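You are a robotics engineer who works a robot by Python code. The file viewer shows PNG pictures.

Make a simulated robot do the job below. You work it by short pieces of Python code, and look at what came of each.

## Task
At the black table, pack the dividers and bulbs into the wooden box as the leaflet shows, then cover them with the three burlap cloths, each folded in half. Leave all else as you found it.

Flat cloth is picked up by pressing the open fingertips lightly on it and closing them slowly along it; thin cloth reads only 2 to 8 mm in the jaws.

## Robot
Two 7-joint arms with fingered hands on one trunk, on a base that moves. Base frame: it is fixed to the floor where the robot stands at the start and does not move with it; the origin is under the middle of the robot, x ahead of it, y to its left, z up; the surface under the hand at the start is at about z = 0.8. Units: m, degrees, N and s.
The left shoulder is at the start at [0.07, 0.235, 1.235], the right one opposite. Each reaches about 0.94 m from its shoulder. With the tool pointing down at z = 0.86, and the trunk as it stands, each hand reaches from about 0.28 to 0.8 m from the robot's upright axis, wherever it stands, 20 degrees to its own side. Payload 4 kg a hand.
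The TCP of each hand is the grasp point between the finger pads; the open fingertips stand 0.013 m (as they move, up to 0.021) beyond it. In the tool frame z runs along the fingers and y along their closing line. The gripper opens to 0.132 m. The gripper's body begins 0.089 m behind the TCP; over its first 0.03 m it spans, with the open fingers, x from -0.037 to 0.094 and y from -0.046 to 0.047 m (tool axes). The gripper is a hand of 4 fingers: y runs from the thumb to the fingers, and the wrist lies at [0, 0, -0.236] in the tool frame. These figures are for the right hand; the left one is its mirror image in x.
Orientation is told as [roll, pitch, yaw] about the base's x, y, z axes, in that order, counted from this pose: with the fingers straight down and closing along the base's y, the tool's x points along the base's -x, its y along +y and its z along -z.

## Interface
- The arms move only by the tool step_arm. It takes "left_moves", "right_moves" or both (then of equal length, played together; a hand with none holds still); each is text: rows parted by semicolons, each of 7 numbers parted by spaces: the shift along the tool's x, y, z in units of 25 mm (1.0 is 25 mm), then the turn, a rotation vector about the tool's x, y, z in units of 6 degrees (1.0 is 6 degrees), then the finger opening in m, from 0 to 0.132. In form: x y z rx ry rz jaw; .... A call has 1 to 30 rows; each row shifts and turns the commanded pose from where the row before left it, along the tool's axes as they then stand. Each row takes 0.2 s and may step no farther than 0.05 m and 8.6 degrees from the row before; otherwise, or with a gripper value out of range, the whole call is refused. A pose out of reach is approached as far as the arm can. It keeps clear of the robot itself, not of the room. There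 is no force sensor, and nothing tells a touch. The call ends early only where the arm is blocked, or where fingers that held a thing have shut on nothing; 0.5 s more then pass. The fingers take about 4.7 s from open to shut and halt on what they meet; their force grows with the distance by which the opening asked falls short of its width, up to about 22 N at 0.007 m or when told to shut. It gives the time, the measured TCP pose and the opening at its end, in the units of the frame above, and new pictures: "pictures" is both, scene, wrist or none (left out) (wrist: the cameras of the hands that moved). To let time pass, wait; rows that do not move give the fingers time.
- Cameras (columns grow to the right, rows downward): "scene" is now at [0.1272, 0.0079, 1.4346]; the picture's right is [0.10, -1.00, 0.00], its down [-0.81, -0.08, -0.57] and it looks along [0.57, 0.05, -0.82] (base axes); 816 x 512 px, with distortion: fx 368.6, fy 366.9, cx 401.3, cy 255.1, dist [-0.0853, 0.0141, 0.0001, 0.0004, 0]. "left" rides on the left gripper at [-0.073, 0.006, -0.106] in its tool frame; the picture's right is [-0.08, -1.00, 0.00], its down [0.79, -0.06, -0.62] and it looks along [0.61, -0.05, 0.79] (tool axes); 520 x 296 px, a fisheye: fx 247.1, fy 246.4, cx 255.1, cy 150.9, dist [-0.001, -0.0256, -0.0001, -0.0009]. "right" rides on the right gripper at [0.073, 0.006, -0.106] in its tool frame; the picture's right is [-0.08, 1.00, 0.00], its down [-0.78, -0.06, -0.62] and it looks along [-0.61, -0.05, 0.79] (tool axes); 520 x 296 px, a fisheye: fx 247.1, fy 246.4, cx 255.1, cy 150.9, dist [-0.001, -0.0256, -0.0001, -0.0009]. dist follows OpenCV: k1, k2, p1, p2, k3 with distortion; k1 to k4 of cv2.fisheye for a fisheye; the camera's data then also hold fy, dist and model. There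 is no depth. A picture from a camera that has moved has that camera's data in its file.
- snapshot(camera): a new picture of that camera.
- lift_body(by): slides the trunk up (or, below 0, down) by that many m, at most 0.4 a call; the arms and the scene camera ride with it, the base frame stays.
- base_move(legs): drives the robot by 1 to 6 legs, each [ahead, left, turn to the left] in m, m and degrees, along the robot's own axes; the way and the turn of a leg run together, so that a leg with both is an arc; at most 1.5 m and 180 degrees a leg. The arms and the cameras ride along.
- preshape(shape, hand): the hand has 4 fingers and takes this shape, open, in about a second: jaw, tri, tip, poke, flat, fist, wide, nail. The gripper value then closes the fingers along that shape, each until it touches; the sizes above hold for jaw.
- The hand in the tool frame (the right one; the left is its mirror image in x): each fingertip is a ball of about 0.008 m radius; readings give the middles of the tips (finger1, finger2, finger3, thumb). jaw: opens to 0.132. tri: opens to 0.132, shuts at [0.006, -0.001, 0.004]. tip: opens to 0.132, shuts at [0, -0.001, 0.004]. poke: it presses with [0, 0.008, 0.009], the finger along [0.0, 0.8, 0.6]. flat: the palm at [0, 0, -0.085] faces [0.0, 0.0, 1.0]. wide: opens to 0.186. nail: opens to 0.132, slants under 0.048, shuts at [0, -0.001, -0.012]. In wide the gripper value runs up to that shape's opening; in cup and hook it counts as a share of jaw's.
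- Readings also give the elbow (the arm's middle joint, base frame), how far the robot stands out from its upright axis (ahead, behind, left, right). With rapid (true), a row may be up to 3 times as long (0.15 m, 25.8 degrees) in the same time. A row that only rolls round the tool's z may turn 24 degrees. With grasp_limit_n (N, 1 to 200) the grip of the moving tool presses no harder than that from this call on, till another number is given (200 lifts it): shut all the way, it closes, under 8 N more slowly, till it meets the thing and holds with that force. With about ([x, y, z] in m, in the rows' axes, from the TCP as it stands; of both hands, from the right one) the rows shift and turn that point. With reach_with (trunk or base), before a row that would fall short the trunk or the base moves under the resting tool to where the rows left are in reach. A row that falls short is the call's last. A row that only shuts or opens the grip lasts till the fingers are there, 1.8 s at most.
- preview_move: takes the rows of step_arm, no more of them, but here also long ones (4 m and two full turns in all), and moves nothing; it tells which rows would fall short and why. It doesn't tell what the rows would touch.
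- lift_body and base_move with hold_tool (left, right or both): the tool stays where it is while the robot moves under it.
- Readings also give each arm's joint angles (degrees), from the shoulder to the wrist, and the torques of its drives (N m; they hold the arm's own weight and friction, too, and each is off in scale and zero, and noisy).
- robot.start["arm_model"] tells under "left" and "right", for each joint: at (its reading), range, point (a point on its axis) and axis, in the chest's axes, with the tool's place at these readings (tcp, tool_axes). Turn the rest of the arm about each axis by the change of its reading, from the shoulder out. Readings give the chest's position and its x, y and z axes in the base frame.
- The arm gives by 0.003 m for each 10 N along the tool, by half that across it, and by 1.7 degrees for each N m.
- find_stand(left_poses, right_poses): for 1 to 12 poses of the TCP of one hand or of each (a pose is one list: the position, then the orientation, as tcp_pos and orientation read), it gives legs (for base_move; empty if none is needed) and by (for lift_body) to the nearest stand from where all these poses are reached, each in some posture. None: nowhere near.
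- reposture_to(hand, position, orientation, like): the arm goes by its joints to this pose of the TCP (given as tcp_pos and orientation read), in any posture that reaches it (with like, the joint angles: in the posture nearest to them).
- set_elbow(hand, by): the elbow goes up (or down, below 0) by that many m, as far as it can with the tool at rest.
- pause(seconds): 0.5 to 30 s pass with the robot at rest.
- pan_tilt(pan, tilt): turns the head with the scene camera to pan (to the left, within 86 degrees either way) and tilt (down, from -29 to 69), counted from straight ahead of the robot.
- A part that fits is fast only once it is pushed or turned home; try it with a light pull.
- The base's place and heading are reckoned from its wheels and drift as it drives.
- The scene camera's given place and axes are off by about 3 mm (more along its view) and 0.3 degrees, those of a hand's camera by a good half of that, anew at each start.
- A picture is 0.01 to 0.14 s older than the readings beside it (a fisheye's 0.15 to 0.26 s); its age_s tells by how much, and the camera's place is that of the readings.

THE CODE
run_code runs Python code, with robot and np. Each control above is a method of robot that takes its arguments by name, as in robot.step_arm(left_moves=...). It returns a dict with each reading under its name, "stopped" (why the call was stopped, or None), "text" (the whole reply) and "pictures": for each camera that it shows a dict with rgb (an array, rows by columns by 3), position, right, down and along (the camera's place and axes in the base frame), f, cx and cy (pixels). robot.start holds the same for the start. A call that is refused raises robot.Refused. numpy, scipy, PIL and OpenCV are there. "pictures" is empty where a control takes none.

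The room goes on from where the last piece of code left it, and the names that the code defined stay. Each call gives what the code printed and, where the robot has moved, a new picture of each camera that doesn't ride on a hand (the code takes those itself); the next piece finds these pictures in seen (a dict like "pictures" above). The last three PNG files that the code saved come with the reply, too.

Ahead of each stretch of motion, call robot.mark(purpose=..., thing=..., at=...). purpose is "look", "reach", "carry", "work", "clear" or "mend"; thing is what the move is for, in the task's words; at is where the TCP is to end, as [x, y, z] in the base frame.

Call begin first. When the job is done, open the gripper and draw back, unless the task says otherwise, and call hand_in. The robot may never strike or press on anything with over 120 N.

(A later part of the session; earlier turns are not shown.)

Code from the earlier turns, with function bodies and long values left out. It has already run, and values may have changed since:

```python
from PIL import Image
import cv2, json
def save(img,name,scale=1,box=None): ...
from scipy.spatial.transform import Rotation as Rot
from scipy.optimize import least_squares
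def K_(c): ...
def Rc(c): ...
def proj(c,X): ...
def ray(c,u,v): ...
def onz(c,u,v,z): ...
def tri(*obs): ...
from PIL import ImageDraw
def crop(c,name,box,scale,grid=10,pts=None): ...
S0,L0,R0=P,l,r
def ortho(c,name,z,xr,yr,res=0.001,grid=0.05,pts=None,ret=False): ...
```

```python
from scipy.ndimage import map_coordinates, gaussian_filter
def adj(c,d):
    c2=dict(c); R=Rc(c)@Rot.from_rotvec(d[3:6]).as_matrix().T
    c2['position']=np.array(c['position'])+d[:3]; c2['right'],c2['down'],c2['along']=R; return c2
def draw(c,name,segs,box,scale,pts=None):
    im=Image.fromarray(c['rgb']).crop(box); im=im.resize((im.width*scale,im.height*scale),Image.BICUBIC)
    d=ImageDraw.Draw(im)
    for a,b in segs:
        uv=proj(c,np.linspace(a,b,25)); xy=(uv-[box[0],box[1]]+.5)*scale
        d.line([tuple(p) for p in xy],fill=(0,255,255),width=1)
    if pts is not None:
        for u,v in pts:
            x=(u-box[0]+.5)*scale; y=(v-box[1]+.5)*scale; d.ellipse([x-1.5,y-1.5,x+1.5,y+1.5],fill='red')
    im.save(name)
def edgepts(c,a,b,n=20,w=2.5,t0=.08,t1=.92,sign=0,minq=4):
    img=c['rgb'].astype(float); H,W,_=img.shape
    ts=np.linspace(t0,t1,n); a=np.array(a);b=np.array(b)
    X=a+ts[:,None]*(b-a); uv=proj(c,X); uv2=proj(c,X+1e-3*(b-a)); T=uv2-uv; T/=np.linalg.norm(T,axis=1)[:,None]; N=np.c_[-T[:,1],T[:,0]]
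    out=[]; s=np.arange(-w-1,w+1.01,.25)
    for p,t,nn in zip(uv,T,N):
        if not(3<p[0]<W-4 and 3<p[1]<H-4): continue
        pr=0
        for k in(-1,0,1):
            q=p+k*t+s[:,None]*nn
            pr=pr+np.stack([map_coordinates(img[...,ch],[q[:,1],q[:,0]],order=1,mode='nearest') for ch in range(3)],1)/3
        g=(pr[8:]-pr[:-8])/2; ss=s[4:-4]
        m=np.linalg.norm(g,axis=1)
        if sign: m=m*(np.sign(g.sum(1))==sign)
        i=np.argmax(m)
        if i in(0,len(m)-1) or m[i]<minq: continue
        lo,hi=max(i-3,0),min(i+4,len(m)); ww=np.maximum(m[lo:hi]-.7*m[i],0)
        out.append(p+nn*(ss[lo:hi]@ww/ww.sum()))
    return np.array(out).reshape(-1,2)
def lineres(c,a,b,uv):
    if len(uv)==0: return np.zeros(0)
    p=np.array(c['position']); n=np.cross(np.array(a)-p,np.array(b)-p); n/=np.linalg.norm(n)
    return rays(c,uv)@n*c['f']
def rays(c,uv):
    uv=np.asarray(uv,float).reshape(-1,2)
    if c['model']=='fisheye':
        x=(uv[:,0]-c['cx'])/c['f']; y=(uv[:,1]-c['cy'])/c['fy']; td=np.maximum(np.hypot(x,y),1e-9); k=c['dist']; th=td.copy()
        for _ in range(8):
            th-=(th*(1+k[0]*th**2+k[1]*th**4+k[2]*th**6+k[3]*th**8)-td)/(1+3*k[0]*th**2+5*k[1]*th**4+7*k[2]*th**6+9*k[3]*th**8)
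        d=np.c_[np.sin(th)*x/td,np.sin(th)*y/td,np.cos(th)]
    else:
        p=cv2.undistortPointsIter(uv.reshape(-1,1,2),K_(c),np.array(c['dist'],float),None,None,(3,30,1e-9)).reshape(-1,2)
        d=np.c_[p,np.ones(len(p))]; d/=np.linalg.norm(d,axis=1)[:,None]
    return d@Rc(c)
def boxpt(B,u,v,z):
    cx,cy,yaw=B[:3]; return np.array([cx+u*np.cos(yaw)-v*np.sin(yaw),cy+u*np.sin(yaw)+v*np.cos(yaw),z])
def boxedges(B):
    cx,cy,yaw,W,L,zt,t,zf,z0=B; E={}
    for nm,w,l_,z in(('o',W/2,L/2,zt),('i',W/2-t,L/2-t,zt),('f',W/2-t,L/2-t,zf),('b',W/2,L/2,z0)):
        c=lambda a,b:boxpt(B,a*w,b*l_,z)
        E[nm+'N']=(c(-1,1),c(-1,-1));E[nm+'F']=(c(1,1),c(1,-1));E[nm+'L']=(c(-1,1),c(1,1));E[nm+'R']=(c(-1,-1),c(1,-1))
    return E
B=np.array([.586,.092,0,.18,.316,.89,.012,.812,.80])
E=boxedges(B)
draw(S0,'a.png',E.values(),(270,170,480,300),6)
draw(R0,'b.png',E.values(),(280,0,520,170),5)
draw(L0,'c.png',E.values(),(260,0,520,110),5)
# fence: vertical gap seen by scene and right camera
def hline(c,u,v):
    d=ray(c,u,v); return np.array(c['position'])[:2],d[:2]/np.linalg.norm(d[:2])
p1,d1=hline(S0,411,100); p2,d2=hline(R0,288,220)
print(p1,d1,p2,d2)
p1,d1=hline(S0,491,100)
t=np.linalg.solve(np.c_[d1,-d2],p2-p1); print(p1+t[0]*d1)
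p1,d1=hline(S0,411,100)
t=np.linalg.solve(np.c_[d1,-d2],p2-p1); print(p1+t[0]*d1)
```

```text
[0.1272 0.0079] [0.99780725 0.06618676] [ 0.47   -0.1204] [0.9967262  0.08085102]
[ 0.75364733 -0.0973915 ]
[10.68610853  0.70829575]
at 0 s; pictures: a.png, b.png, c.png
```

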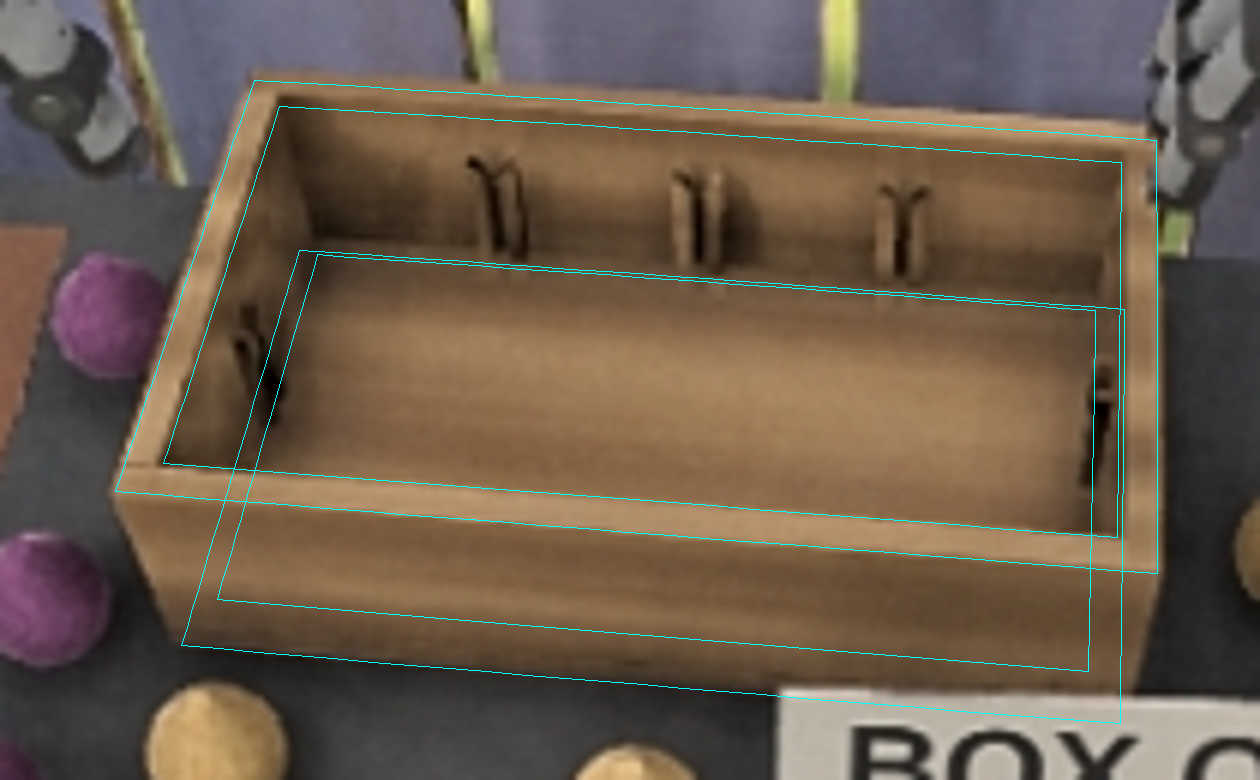

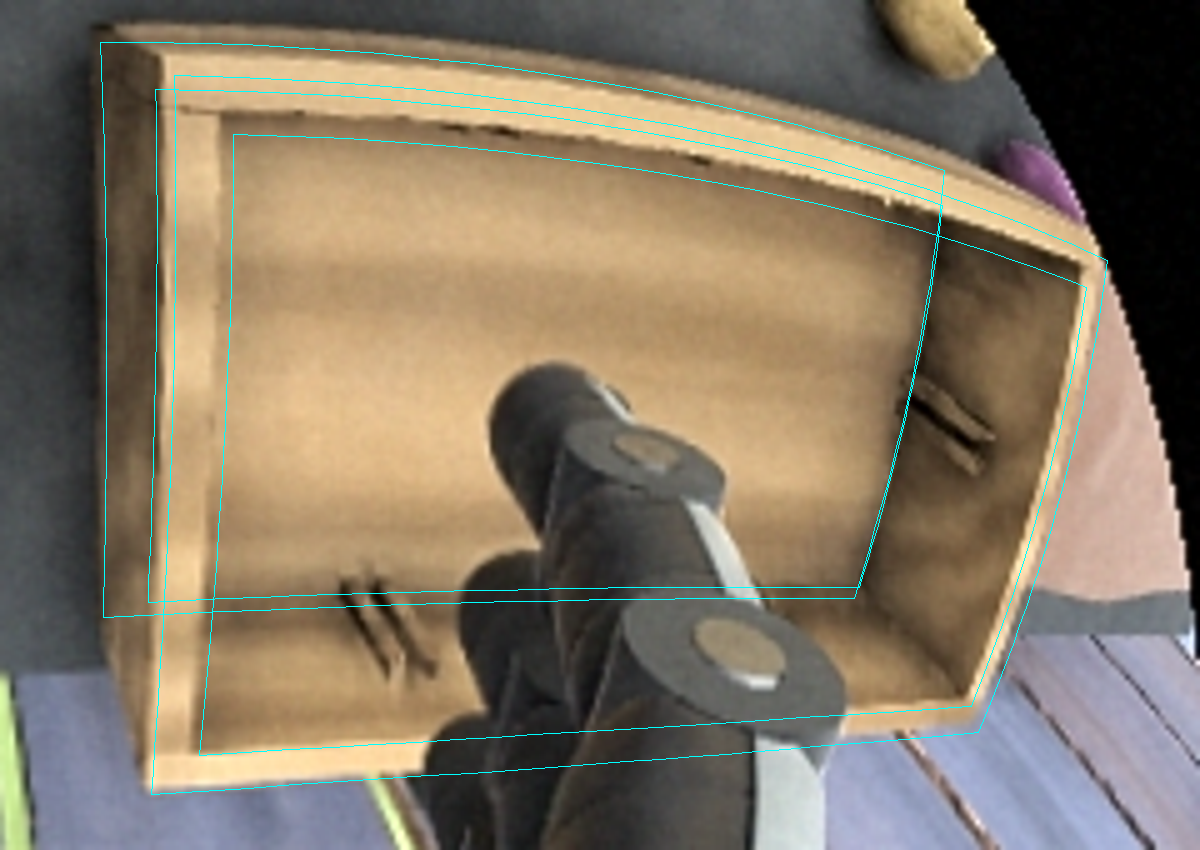

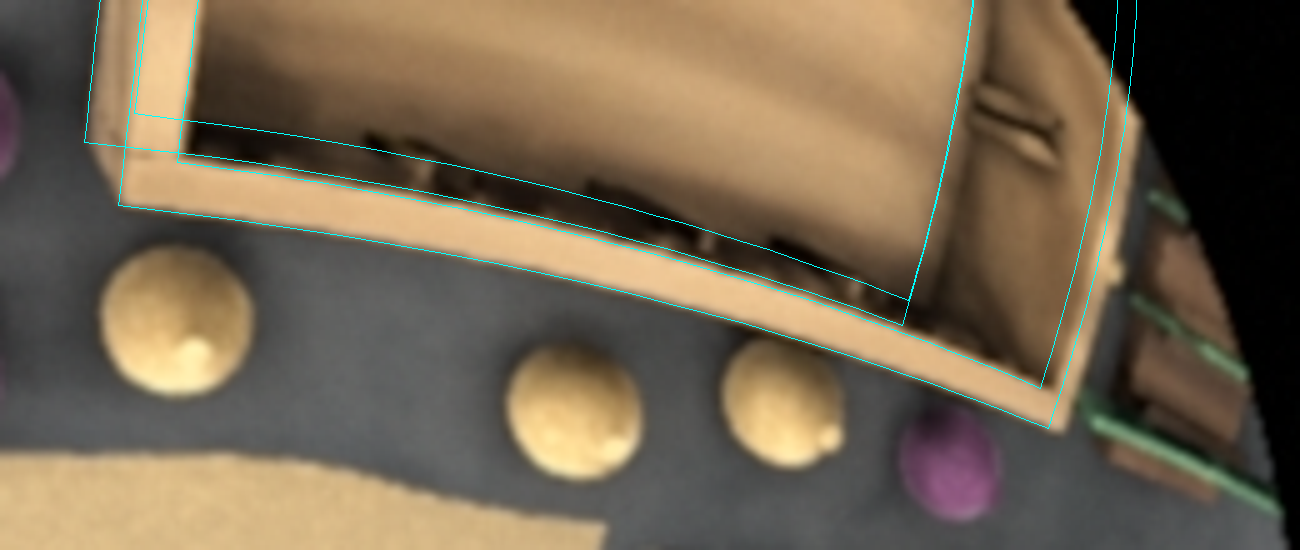

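```python
def corner(B,kind,a,b):
    cx,cy,yaw,W,L,zt,t,zf,z0=B
    w,l_,z={'o':(W/2,L/2,zt),'i':(W/2-t,L/2-t,zt),'f':(W/2-t,L/2-t,zf),'b':(W/2,L/2,z0)}[kind]
    return boxpt(B,a*w,b*l_,z)
cams={'S':S0,'L':L0,'R':R0}
pobs=[('S','o',-1,1,288.5,250.5),('S','o',-1,-1,462.3,263.8),('S','o',1,1,311.5,181.3),('S','i',-1,1,296,246.8),('S','i',1,1,315.8,185.3),('S','i',-1,-1,456,258.5),('S','i',1,-1,456.5,194.5),('S','f',1,1,321.5,209),('S','b',-1,1,298.5,276.5),
('L','o',-1,1,284,40.5),('L','o',-1,-1,472.3,86),('L','i',-1,1,296.3,31),('L','i',-1,-1,470,78),('L','f',-1,-1,446,62),('L','b',-1,1,277.5,27.5),
('R','o',-1,-1,311.5,10.5),('R','i',-1,-1,323.2,22.3),('R','o',1,-1,308.7,157.5),('R','i',1,-1,317.5,150),('R','o',1,1,474.5,143.5),('R','i',1,1,472.8,138.5),('R','i',-1,1,495.5,52.5),('R','f',1,1,452,116.5),('R','b',-1,-1,298,4.8)]
sig={'S':[.003]*3+[.005]*3,'L':[.003]*3+[.008]*3,'R':[.003]*3+[.008]*3}
def unpack(x): return x[:9],{k:adj(cams[k],x[9+6*i:15+6*i]) for i,k in enumerate('SLR')}
def f(x,eobs=None):
    Bx,C=unpack(x); r_=[]
    for k,kind,a,b,u,v in pobs: r_+=list((proj(C[k],corner(Bx,kind,a,b))[0]-[u,v])/(0.7 if eobs is None else 1.5))
    for i,k in enumerate('SLR'): r_+=list(x[9+6*i:15+6*i]/sig[k])
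    r_.append((Bx[8]-.8)/.004)
    if eobs:
        E=boxedges(Bx)
        for k,e,uv in eobs: r_+=list(lineres(C[k],*E[e],uv)/1.0)
    return np.array(r_)
x=least_squares(f,np.r_[B,np.zeros(18)],loss='soft_l1',x_scale=.01).x
Bx,C=unpack(x); print(Bx.round(4)); print(x[9:].reshape(3,6).round(4))
E=boxedges(Bx)
use={'S':[('oN',.05,.95),('oF',.05,.9),('oL',.05,.95),('oR',.05,.7),('iN',.05,.95),('iF',.05,.95),('iL',.05,.95),('iR',.05,.95),('bN',.05,.55)],
     'L':[('oN',.05,.95),('iN',.05,.95),('iL',.02,.25),('oR',.02,.3)],
     'R':[('oN',.05,.7),('iN',.05,.9),('oR',.05,.95),('iR',.05,.95),('oF',.78,.98),('iF',.78,.98),('iL',.1,.9),('oL',.2,.9),('bR',.05,.9),('fL',.2,.9)]}
eobs=[(k,e,edgepts(C[k],*E[e],t0=a,t1=b,w=2)) for k in use for e,a,b in use[k]]
x=least_squares(f,x,loss='soft_l1',x_scale=.01,args=(eobs,)).x
Bx,C=unpack(x); print(Bx.round(4)); print(x[9:].reshape(3,6).round(4)); E=boxedges(Bx)
for k,e,uv in eobs:
    rr=lineres(C[k],*E[e],uv); print(k,e,len(uv),rr.mean().round(2),rr.std().round(2))
B0=Bx.copy(); C0=C; dS=x[9:15]
draw(C['S'],'a.png',E.values(),(270,170,480,300),6)
draw(C['R'],'b.png',E.values(),(280,0,520,170),5)
draw(C['L'],'c.png',E.values(),(260,0,520,110),5)
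```

```text
[0.5886 0.0923 0.0022 0.1843 0.3179 0.8899 0.0118 0.8177 0.8015]
[[-0.0011 -0.0003  0.      0.0001 -0.0003 -0.0011]
 [-0.0012  0.0002 -0.0024  0.0064  0.0004  0.0016]
 [ 0.0031  0.0001  0.0011  0.0065 -0.0051 -0.0045]]
[0.5893 0.0923 0.0037 0.1869 0.3197 0.8886 0.0118 0.8126 0.8016]
[[-0.0007 -0.0002 -0.0002  0.0009  0.0003 -0.0012]
 [-0.0013  0.0007 -0.0025  0.0074  0.0015  0.0013]
 [ 0.0024 -0.0006  0.0014  0.0042 -0.008  -0.0036]]
S oN 20 0.02 0.18
S oF 20 -0.01 0.12
S oL 20 -0.01 0.15
S oR 20 -0.14 0.17
S iN 20 0.01 0.12
S iF 20 0.02 0.11
S iL 20 -0.0 0.13
S iR 19 0.2 0.14
S bN 20 0.01 0.17
L oN 20 0.26 0.13
L iN 20 -0.26 0.13
L iL 16 0.0 0.12
L oR 20 -0.0 0.12
R oN 18 0.11 0.34
R iN 20 -0.01 0.19
R oR 20 -0.09 0.17
R iR 19 0.14 0.33
R oF 20 -0.0 0.14
R iF 20 -0.04 0.2
R iL 20 -0.03 0.11
R oL 8 0.05 0.04
R bR 19 -0.04 0.25
R fL 16 0.08 0.22
at 0 s; pictures: a.png, b.png, c.png
```

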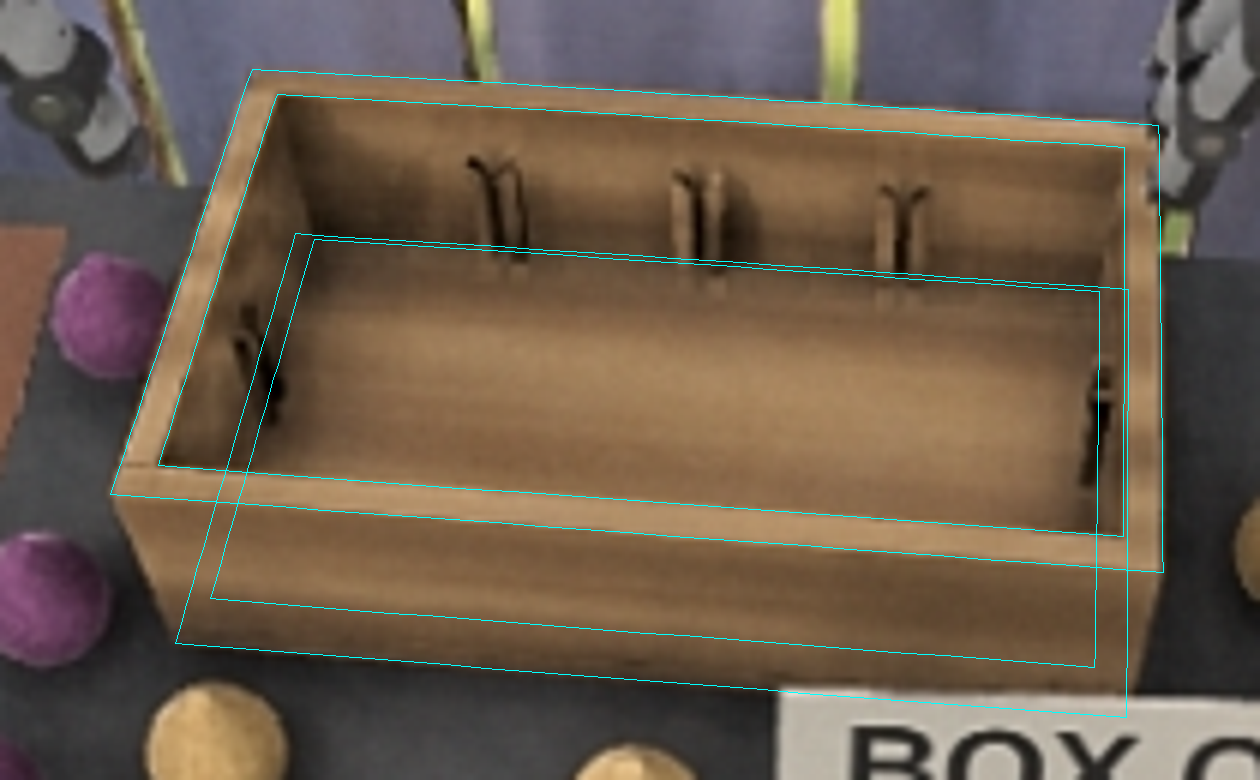

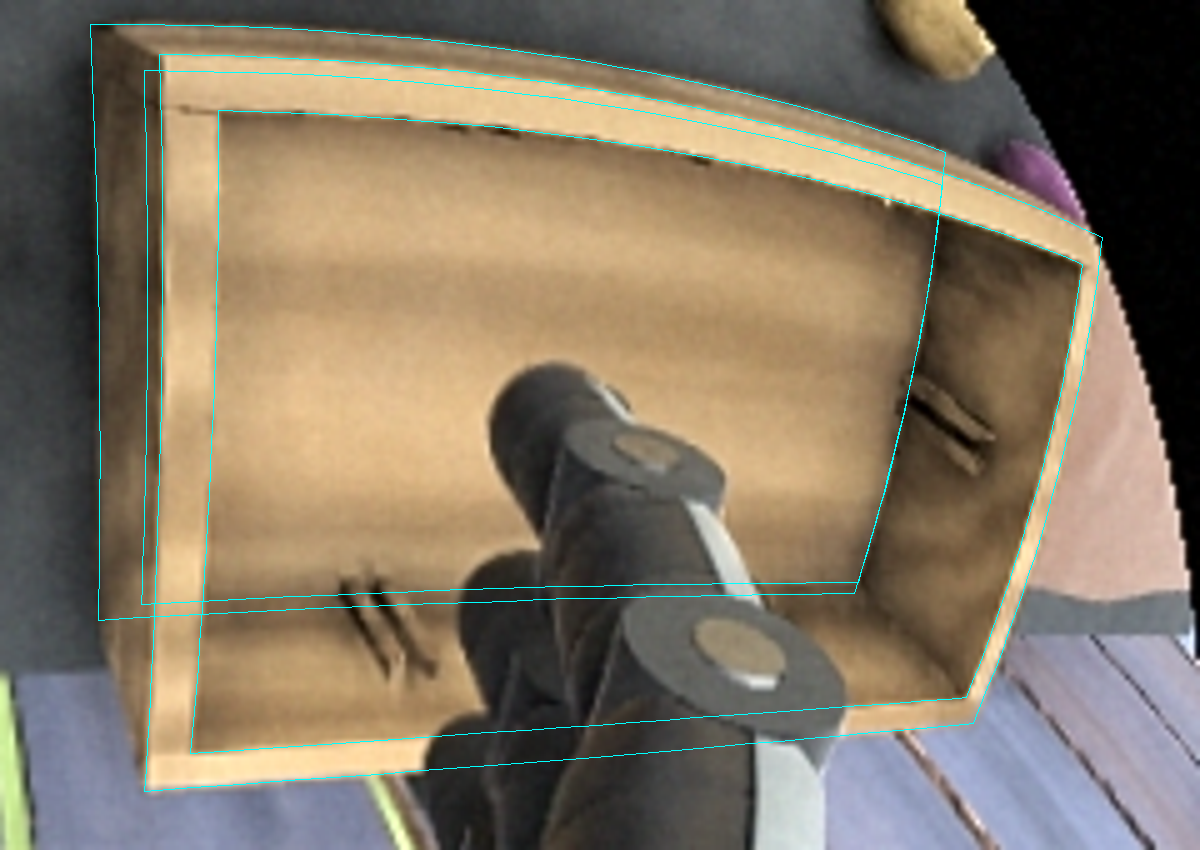

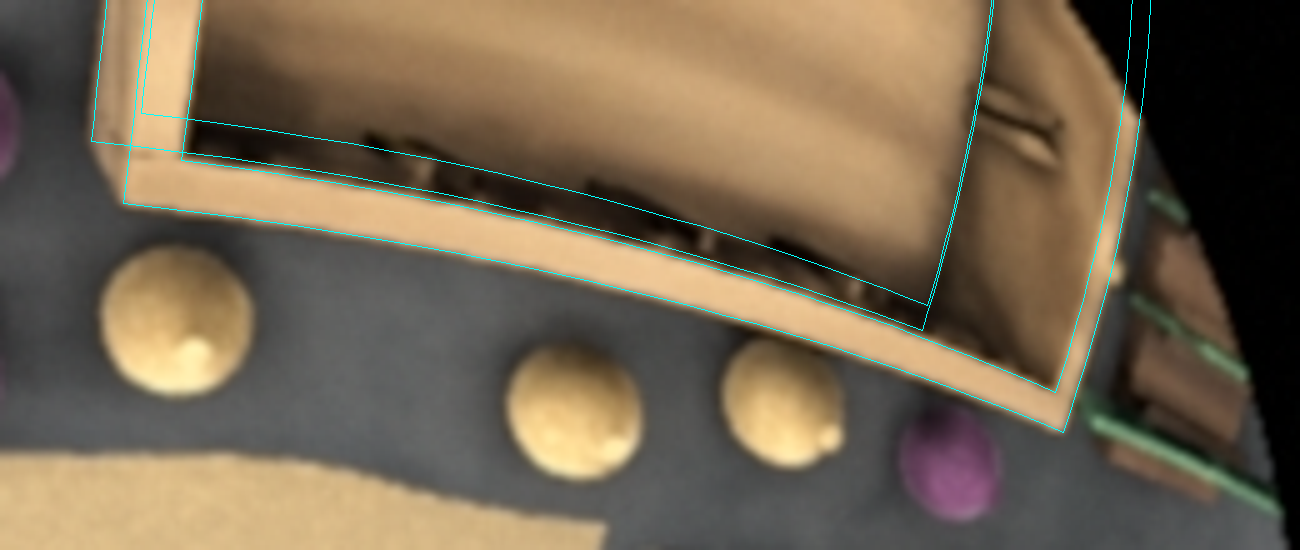

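```python
S,L,R_=C0['S'],C0['L'],C0['R']
print('long L',tri((S,488.5,271.5),(R_,260,14),(L,477.5,84)))
print('long R',tri((S,645,279.5),(R_,58,67.5)))
print('s1 L',tri((S,521.7,251.3),(R_,207.5,64.5)))
print('s1 R',tri((S,604.3,256),(R_,97.5,86.5)))
print('s1 Lb',tri((S,515,267),(R_,213.7,51)))
print('s2 L',tri((S,518.3,231.3),(R_,215.5,101.5)))
print('s2 R',tri((S,598,236),(R_,109.5,117.5)))
print('s2 Lb',tri((S,513,247),(R_,219,84)))
print('s3 L',tri((S,515.3,213.2),(R_,222,134.5)))
print('s3 Lb',tri((S,510,229),(R_,225.3,114.5)))
print('Y4',tri((S,486.3,261),(R_,258,52.5)))
def onplane(c,u,v,p0,n):
    d=ray(c,u,v); p=np.array(c['position']); return p+d*((np.array(p0)-p)@n)/(d@n)
xf=B0[0]+B0[3]/2-B0[6]
for nm,u,v in [('g3 top',352.3,196),('g3 bot',353.8,215),('g2 top',386,198.5),('g2 bot',386.5,217.5),('g1 top',420,200.5),('g1 bot',419.5,220),('g1 l',416,200.5),('g1 r',424.2,201)]:
    print(nm,onplane(S,u,v,[xf-.008,0,0],np.array([1.,0,0])).round(4))
crop(S0,'a.png',(335,185,435,230),13)
crop(R0,'b.png',(335,100,385,150),16)
crop(R0,'c.png',(445,60,495,110),16)
```

```text
long L (array([ 0.5009, -0.1175,  0.8635]), [1.0, 0.9, 1.0])
long R (array([ 0.5109, -0.4124,  0.8632]), [0.8, 0.9])
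s1 L (array([ 0.5536, -0.1829,  0.866 ]), [0.1, 0.1])
s1 R (array([ 0.5559, -0.3424,  0.8675]), [0.5, 0.6])
s1 Lb (array([ 0.5506, -0.1827,  0.8154]), [0.1, 0.1])
s2 L (array([ 0.6023, -0.1807,  0.8667]), [0.0, 0.1])
s2 R (array([ 0.6065, -0.342 ,  0.866 ]), [0.2, 0.2])
s2 Lb (array([ 0.5983, -0.1817,  0.8191]), [0.1, 0.2])
s3 L (array([ 0.6564, -0.1814,  0.8599]), [0.2, 0.3])
s3 Lb (array([ 0.6506, -0.1806,  0.8145]), [0.2, 0.3])
Y4 (array([ 0.5581, -0.1244,  0.8181]), [0.1, 0.1])
g3 top [0.6629 0.1628 0.8707]
g3 bot [0.6629 0.1661 0.8094]
g2 top [0.6629 0.091  0.8698]
g2 bot [0.6629 0.092  0.8086]
g1 top [0.6629 0.0195 0.8707]
g1 bot [0.6629 0.018  0.808 ]
g1 l [0.6629 0.0278 0.8699]
g1 r [0.6629 0.0106 0.8701]
at 0 s; pictures: a.png, b.png, c.png
```

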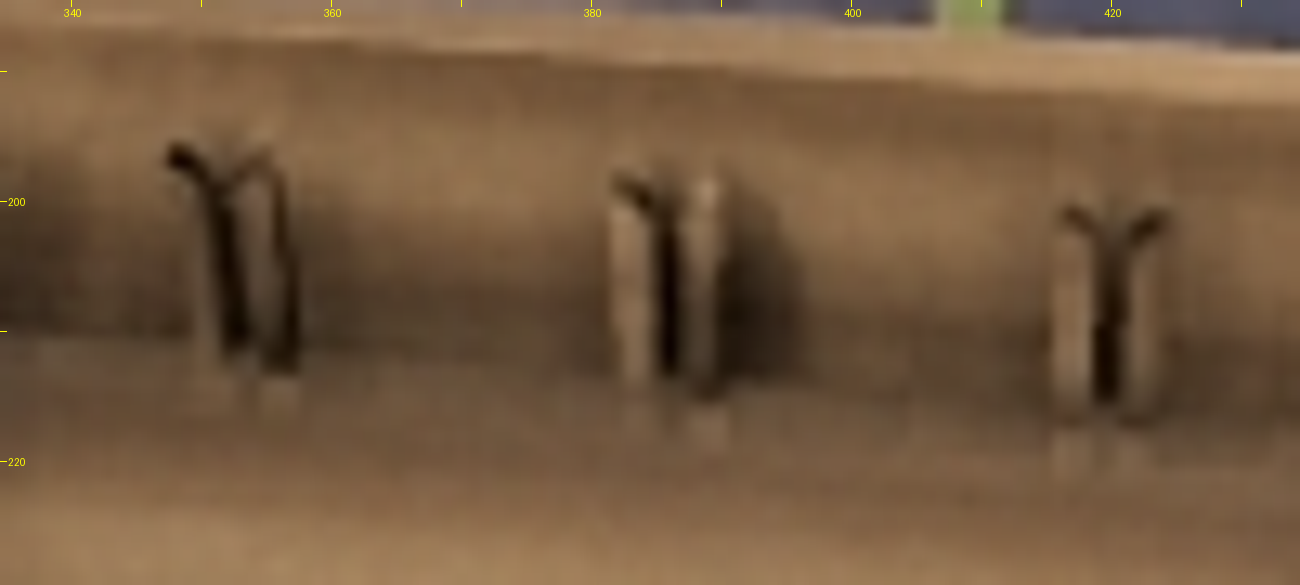

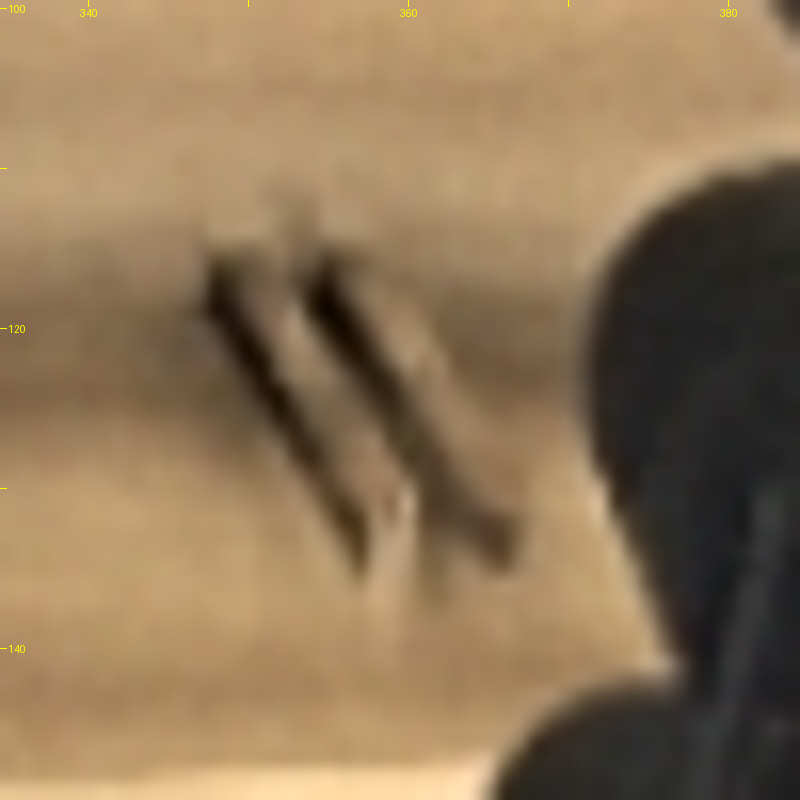

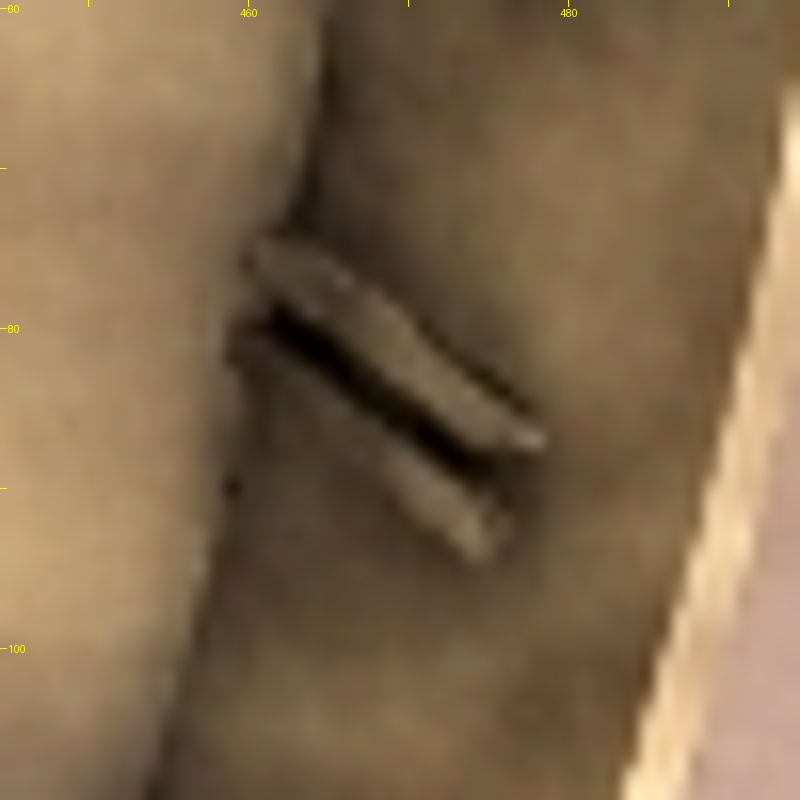

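```python
RT=np.diag([-1.,1,-1])
def RofO(o): return Rot.from_euler('xyz',o,degrees=True).as_matrix()@RT
def OofR(R): return Rot.from_matrix(R@RT).as_euler('xyz',degrees=True)
st=robot.start
CMD={h:np.r_[st[h+'_tcp_pos'],st[h+'_orientation'],.132] for h in('left','right')}
LAST=st; LOG=[]
def plan(q0,wps,r=.04,acc=.016,wmax=8.0,jrate=None):
    """q0: 7 or 14 numbers; wps: list of (q, vmax per row); rounded corners, eased ends"""
    Q=[np.array(q0,float)]+[np.array(w[0],float) for w in wps]; V=[w[1] for w in wps]
    RR=[w[2] if len(w)>2 else r for w in wps]
    nh=len(Q[0])//7
    def dist(a,b,v):
        m=0
        for h in range(nh):
            d=(b-a)[7*h:7*h+7]; m=max(m,np.linalg.norm(d[:3])/v,np.linalg.norm(d[3:6])/wmax,abs(d[6])/jrate if jrate else 0)
        return m
    def ln(a,b): return max(max(np.linalg.norm((b-a)[7*h:7*h+3]),np.linalg.norm((b-a)[7*h+3:7*h+6])*.045/8,abs((b-a)[7*h+6])*.3) for h in range(nh))+1e-9
    pts=[Q[0]]; vs=[]
    cur=Q[0]
    for i in range(1,len(Q)):
        if i<len(Q)-1 and RR[i-1]>0:
            la,lb=ln(Q[i-1],Q[i]),ln(Q[i],Q[i+1]); a=Q[i]+(Q[i-1]-Q[i])*min(RR[i-1]/la,.5 if i>1 else .9); b=Q[i]+(Q[i+1]-Q[i])*min(RR[i-1]/lb,.5 if i<len(Q)-2 else .9)
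        else: a=b=Q[i]
        for t in np.linspace(0,1,61)[1:]: pts.append(cur+(a-cur)*t); vs.append(V[i-1])
        if a is not b:
            for t in np.linspace(0,1,41)[1:]: pts.append((1-t)**2*a+2*t*(1-t)*Q[i]+t*t*b); vs.append(V[i-1]*(1-t)+V[i]*t)
        cur=b
    pts=np.array(pts); ds=np.array([ln(pts[i],pts[i+1]) for i in range(len(vs))])
    vl=np.array([ds[i]/max(dist(pts[i],pts[i+1],vs[i]),1e-9) for i in range(len(vs))]); vl=np.clip(vl,1e-4,.048)
    v=np.r_[0,np.minimum(vl[:-1],vl[1:]),0]
    for i in range(len(ds)): v[i+1]=min(v[i+1],np.sqrt(v[i]**2+2*acc*ds[i]))
    for i in range(len(ds))[::-1]: v[i]=min(v[i],np.sqrt(v[i+1]**2+2*acc*ds[i]))
    T=np.r_[0,np.cumsum(2*ds/np.maximum(v[:-1]+v[1:],1e-6))]; n=max(int(np.ceil(T[-1])),1)
    tt=np.linspace(0,T[-1],n+1)[1:]
    return np.stack([np.interp(tt,T,pts[:,k]) for k in range(pts.shape[1])],1)
def torows(q0,qs):
    out=[]; p=np.array(q0[:3]); R=RofO(q0[3:6])
    for q in qs:
        R2=RofO(q[3:6]); d=R.T@(q[:3]-p)/.025; w=np.degrees(Rot.from_matrix(R.T@R2).as_rotvec())/6
        out.append(' '.join('%.4f'%a for a in(*d,*w,max(q[6],0)))); p=q[:3]; R=R2
    return out
def meas(h,o=None):
    o=o or LAST; return np.r_[o[h+'_tcp_pos'],o[h+'_orientation'],o[h+'_opening']]
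def report(o,hs=('left','right')):
    print('t',o['time_s'],'stopped',o['stopped'],'chest',o['chest position'])
    for h in hs: print(h,'meas',meas(h,o).round(4).tolist(),'\n   cmd',CMD[h].round(4).tolist(),'\n   elbow',o[h+'_elbow'],'joints',o[h+'_joint angles'],'tq',o[h+'_joint torques'])
def play(qs,hands,preview=False,quiet=False,**kw):
    global LAST
    qs=np.atleast_2d(qs); n=len(qs); k=-(-n//30); cuts=np.array_split(np.arange(n),k)
    if preview:
        sub=qs[np.unique(np.linspace(0,n-1,min(n,30)).round().astype(int))]
        a={h+'_moves':'; '.join(torows(CMD[h],sub[:,7*i:7*i+7])) for i,h in enumerate(hands)}
        o=robot.preview_move(**a); print(n,'rows;',o['text']); return o
    for c in cuts:
        a={h+'_moves':'; '.join(torows(CMD[h],qs[c,7*i:7*i+7])) for i,h in enumerate(hands)}
        o=robot.step_arm(**a,**kw); LAST=o; LOG.append(o)
        for i,h in enumerate(hands): CMD[h]=qs[c[-1],7*i:7*i+7].copy()
        if o['stopped']: print('STOPPED',o['stopped']); print(o['text']); break
    if not quiet: print(n,'rows'); report(o,hands)
    return o
def go(h,wps,preview=False,r=.04,acc=.016,jrate=None,**kw):
    return play(plan(CMD[h],wps,r=r,acc=acc,jrate=jrate),[h],preview,**kw)
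def snap(c): return robot.snapshot(camera=c)['pictures'][c]
w1=[([.555,-.274,.975,0,0,91.7,.04],.04),([.555,-.274,.915,0,0,91.7,.028],.02)]
qs=plan(CMD['right'],w1,jrate=.0056); print(qs.round(3))
go('right',w1+[([.555,-.274,.857,0,0,91.7,.028],.02)],preview=True)
```

```text
[[ 5.4200e-01 -1.2900e-01  1.0290e+00 -1.9700e-01  5.9100e-01  1.3900e+00
   1.3100e-01]
 [ 5.4300e-01 -1.3600e-01  1.0270e+00 -1.8800e-01  5.6400e-01  5.4830e+00
   1.2600e-01]
 [ 5.4400e-01 -1.4400e-01  1.0240e+00 -1.7600e-01  5.2800e-01  1.0953e+01
   1.2100e-01]
 [ 5.4400e-01 -1.5300e-01  1.0200e+00 -1.6400e-01  4.9200e-01  1.6433e+01
   1.1600e-01]
 [ 5.4500e-01 -1.6200e-01  1.0170e+00 -1.5200e-01  4.5700e-01  2.1912e+01
   1.1000e-01]
 [ 5.4600e-01 -1.7100e-01  1.0140e+00 -1.4000e-01  4.2100e-01  2.7392e+01
   1.0500e-01]
 [ 5.4700e-01 -1.8000e-01  1.0100e+00 -1.2800e-01  3.8500e-01  3.2872e+01
   9.9000e-02]
 [ 5.4700e-01 -1.8800e-01  1.0070e+00 -1.1600e-01  3.4900e-01  3.8352e+01
   9.4000e-02]
 [ 5.4800e-01 -1.9700e-01  1.0040e+00 -1.0400e-01  3.1300e-01  4.3832e+01
   8.8000e-02]
 [ 5.4900e-01 -2.0600e-01  1.0010e+00 -9.2000e-02  2.7700e-01  4.9312e+01
   8.3000e-02]
 [ 5.5000e-01 -2.1500e-01  9.9700e-01 -8.0000e-02  2.4100e-01  5.4792e+01
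   7.7000e-02]
 [ 5.5100e-01 -2.2400e-01  9.9400e-01 -6.9000e-02  2.0600e-01  6.0272e+01
   7.2000e-02]
 [ 5.5100e-01 -2.3200e-01  9.9100e-01 -5.7000e-02  1.7000e-01  6.5752e+01
   6.6000e-02]
 [ 5.5200e-01 -2.4100e-01  9.8700e-01 -4.5000e-02  1.3400e-01  7.1232e+01
   6.1000e-02]
 [ 5.5300e-01 -2.5000e-01  9.8400e-01 -3.3000e-02  9.8000e-02  7.6712e+01
   5.5000e-02]
 [ 5.5400e-01 -2.5900e-01  9.8100e-01 -2.1000e-02  6.2000e-02  8.2192e+01
   5.0000e-02]
 [ 5.5400e-01 -2.6700e-01  9.7600e-01 -1.0000e-02  2.9000e-02  8.7261e+01
   4.4000e-02]
 [ 5.5500e-01 -2.7200e-01  9.6300e-01 -3.0000e-03  9.0000e-03  9.0394e+01
   3.9000e-02]
 [ 5.5500e-01 -2.7400e-01  9.4200e-01 -0.0000e+00  0.0000e+00  9.1641e+01
   3.3000e-02]
 [ 5.5500e-01 -2.7400e-01  9.2300e-01  0.0000e+00  0.0000e+00  9.1700e+01
   3.0000e-02]
 [ 5.5500e-01 -2.7400e-01  9.1500e-01  0.0000e+00  0.0000e+00  9.1700e+01
   2.8000e-02]]
19 rows; every row is in reach
right fingertips at the last pose, as now bent (base frame): [[0.481, -0.3, 0.853], [0.48, -0.277, 0.853], [0.479, -0.254, 0.853], [0.629, -0.273, 0.854]]
at 0 s; pictures: scene
```

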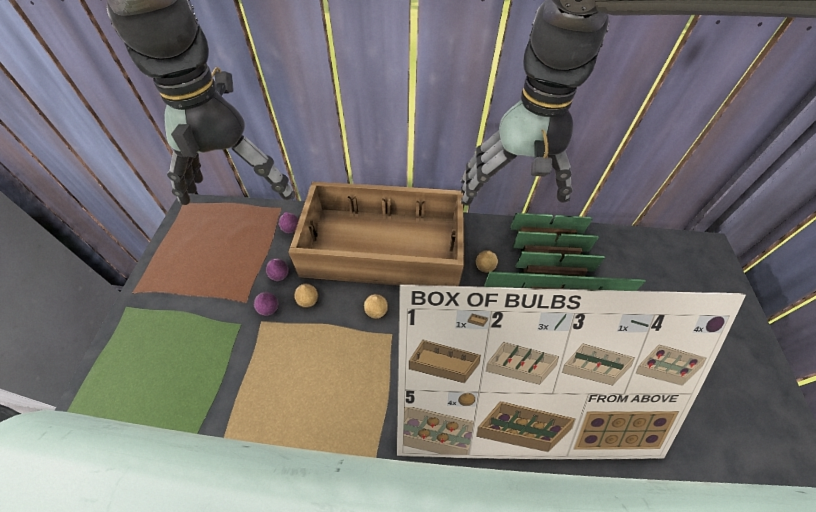

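```python
robot.mark(purpose='reach',thing='short divider',at=[.555,-.274,.857])
o=go('right',w1,jrate=.0056)
print(o['right_fingertips'])
R1=snap('right'); o1=o
save(R1['rgb'],'r.png',2.5)
```

```text
21 rows
t 5.3 stopped None chest [0.0044, 0.0003, 1.2336]
right meas [0.5543, -0.2753, 0.9165, 0.0, 0.0, 91.7, 0.0273] 
   cmd [0.555, -0.274, 0.915, 0.0, 0.0, 91.7, 0.028] 
   elbow [0.3362, -0.4401, 1.327] joints [113.1, 40.2, -126.2, 97.2, -67.2, 14.6, -37.3] tq [20.01, -3.46, 9.42, -2.56, 0.09, 0.0, -0.17]
[[0.0232, 0.0227, 0.0049], [0.0004, 0.0216, 0.0053], [-0.0226, 0.0218, 0.0047], [-0.0003, -0.0234, 0.0041]]
at 5 s; pictures: scene, r.png
```

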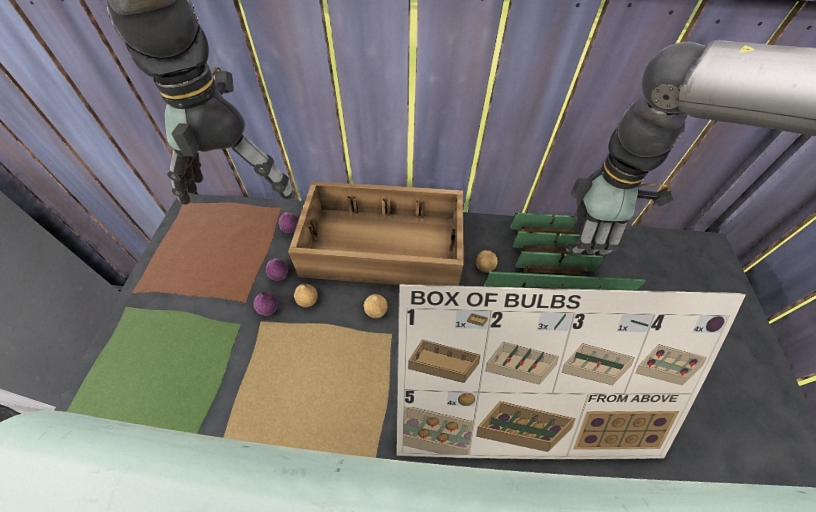

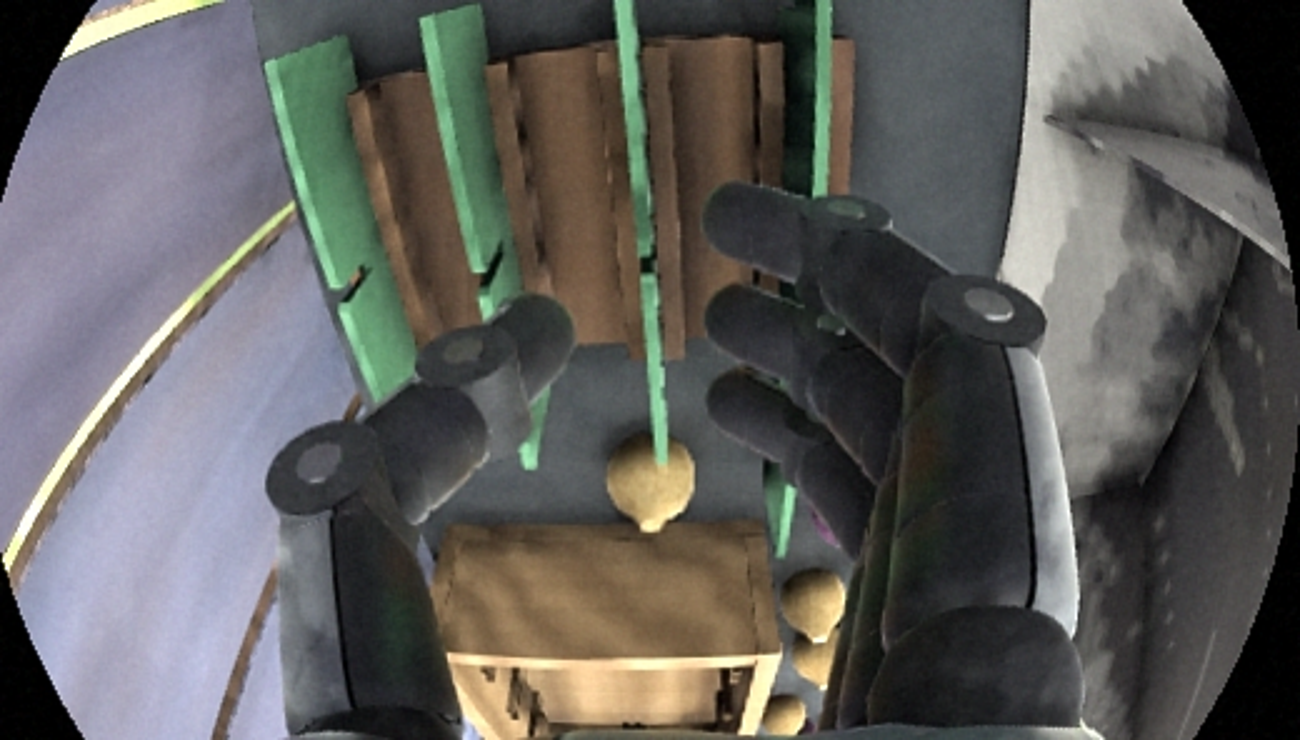

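```python
def toolcam(c,q):
    p=np.array(q[:3]); R=RofO(q[3:6]); c2=dict(c); c2['position']=R.T@(np.array(c['position'])-p)
    for k in('right','down','along'): c2[k]=R.T@np.array(c[k])
    return c2
T1=toolcam(R1,meas('right',o1)); print({k:np.round(T1[k],4) for k in('position','right','down','along')})
ex=np.array([1.,0,0])
px=lambda x,y,s=2.5:((x+.5)/s-.5,(y+.5)/s-.5)
print('tip1',onplane(T1,*px(740,220),[.023,0,0],ex).round(4), proj(T1,o1['right_fingertips'])*2.5)
print('DIP',onplane(T1,*px(845,208),[.032,0,0],ex).round(4))
print('PIP',onplane(T1,*px(987,303),[.033,0,0],ex).round(4))
print('tIP',onplane(T1,*px(463,348),[.010,0,0],ex).round(4))
print('tMCP',onplane(T1,*px(319,461),[.011,0,0],ex).round(4))
crop(R1,'a.png',(90,0,350,130),5)
crop(R1,'b.png',(170,90,350,240),6)
```

```text
{'position': array([ 0.0726,  0.0054, -0.1063]), 'right': array([-0.0765,  0.9971, -0.0018]), 'down': array([-0.7856, -0.0614, -0.6156]), 'along': array([-0.6139, -0.0457,  0.7881])}
tip1 [0.023  0.0219 0.0062] [[744.30339015 220.82650204]
 [737.62873439 317.10919603]
 [736.77987521 400.09253823]
 [530.85989793 336.32452593]]
DIP [ 0.032   0.0379 -0.0103]
PIP [ 0.033   0.0482 -0.0441]
tIP [ 0.01   -0.0325 -0.0134]
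tMCP [ 0.011  -0.0509 -0.0439]
at 5 s; pictures: a.png, b.png
```

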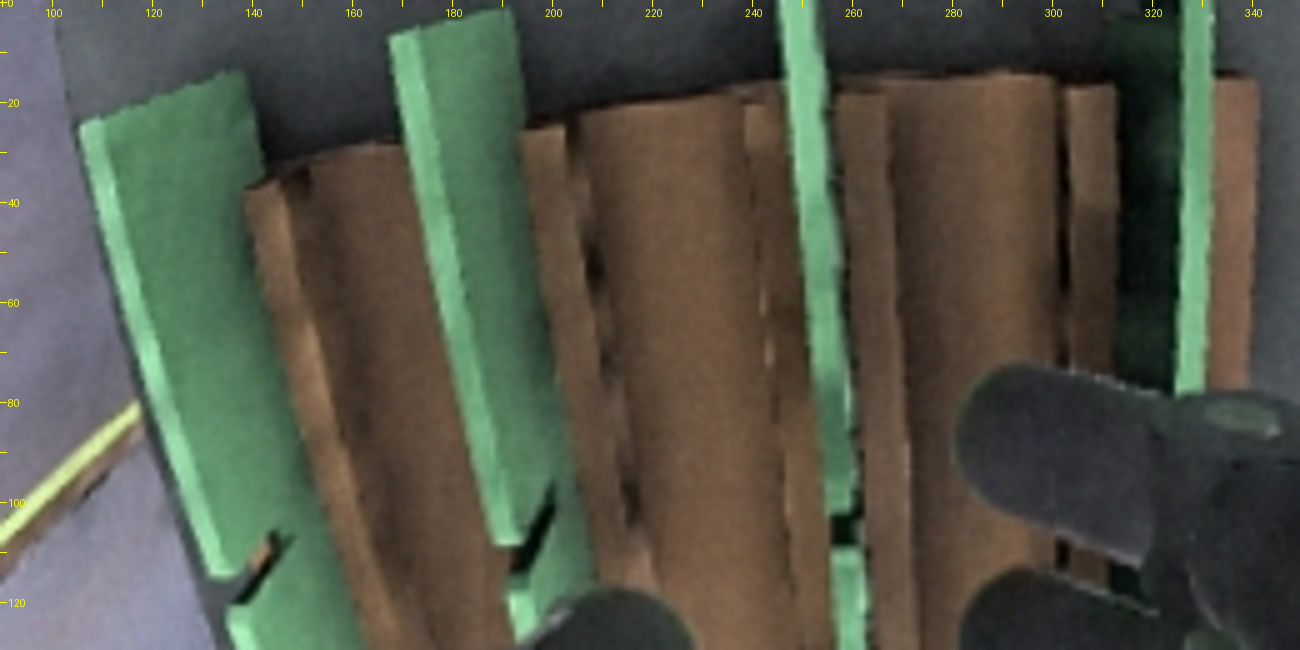

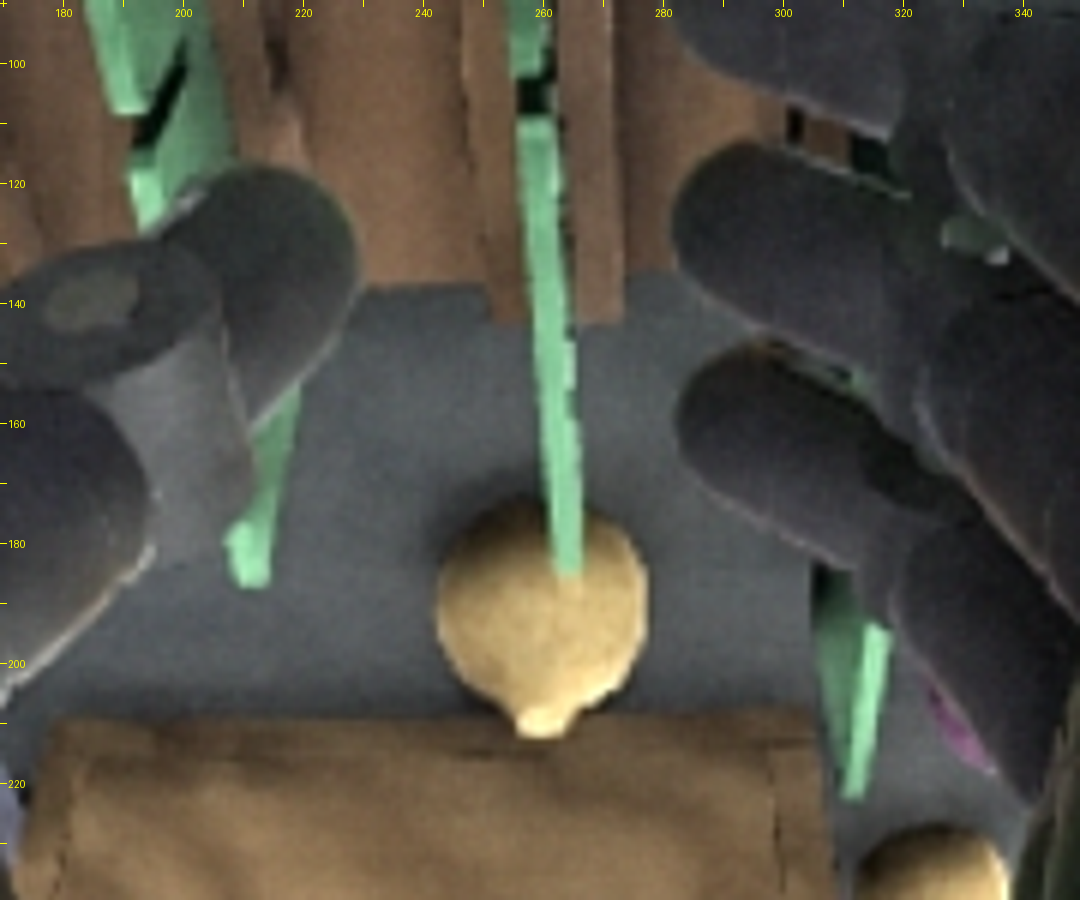

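```python
for z in(.862,.865,.868):
    print(z)
    for nm,u,v in[('s1L',263.7,185.5),('s1 slot',258.5,105.5),('s1 top0',249.5,0),('s2R',170,6.5),('s2slot',190.5,112),('s2L',211,187.5),('s3R',107.5,24),('s3slot',135.7,117.7),('longL',311.3,222.5),('long0',328.5,0)]:
        print('  ',nm,onz(R1,u,v,z).round(4))
print('s2R',tri((R1,170,6.5),(S,598,236),(R_,109.5,117.5)))
print('s2L',tri((R1,211,187.5),(S,518.3,231.3),(R_,215.5,101.5)))
print('s1L',tri((R1,263.7,185.5),(S,521.7,251.3),(R_,207.5,64.5)))
print('s2R bottom',onplane(R1,192,1.5,[.604,0,0],ex).round(4),onplane(R1,138,13.5,[.654,0,0],ex).round(4))
draw(R1,'a.png',boxedges(B0).values(),(160,190,340,296),7)
```

```text
0.862
   s1L [ 0.5506 -0.181   0.862 ]
   s1 slot [ 0.5523 -0.2645  0.862 ]
   s1 top0 [ 0.5546 -0.3404  0.862 ]
   s2R [ 0.6055 -0.3424  0.862 ]
   s2slot [ 0.6037 -0.2623  0.862 ]
   s2L [ 0.6008 -0.1802  0.862 ]
   s3R [ 0.6551 -0.3411  0.862 ]
   s3slot [ 0.6517 -0.2614  0.862 ]
   longL [ 0.4977 -0.1159  0.862 ]
   long0 [ 0.5049 -0.3411  0.862 ]
0.865
   s1L [ 0.5506 -0.1841  0.865 ]
   s1 slot [ 0.5522 -0.266   0.865 ]
   s1 top0 [ 0.5545 -0.3406  0.865 ]
   s2R [ 0.6045 -0.3425  0.865 ]
   s2slot [ 0.6027 -0.2639  0.865 ]
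   s2L [ 0.5999 -0.1833  0.865 ]
   s3R [ 0.6532 -0.3412  0.865 ]
   s3slot [ 0.6499 -0.263   0.865 ]
   longL [ 0.4987 -0.1202  0.865 ]
   long0 [ 0.5057 -0.3412  0.865 ]
0.868
   s1L [ 0.5506 -0.1872  0.868 ]
   s1 slot [ 0.5522 -0.2676  0.868 ]
   s1 top0 [ 0.5545 -0.3407  0.868 ]
   s2R [ 0.6035 -0.3426  0.868 ]
   s2slot [ 0.6018 -0.2655  0.868 ]
   s2L [ 0.5989 -0.1865  0.868 ]
   s3R [ 0.6512 -0.3413  0.868 ]
   s3slot [ 0.648  -0.2646  0.868 ]
   longL [ 0.4997 -0.1246  0.868 ]
   long0 [ 0.5066 -0.3413  0.868 ]
s2R (array([ 0.6056, -0.342 ,  0.8662]), [2.4, 0.4, 0.5])
s2L (array([ 0.6022, -0.1813,  0.8647]), [2.4, 0.7, 0.7])
s1L (array([ 0.5526, -0.1832,  0.8657]), [2.4, 0.6, 1.0])
s2R bottom [ 0.604  -0.3417  0.8073] [ 0.654  -0.3407  0.8105]
at 5 s; pictures: a.png
```

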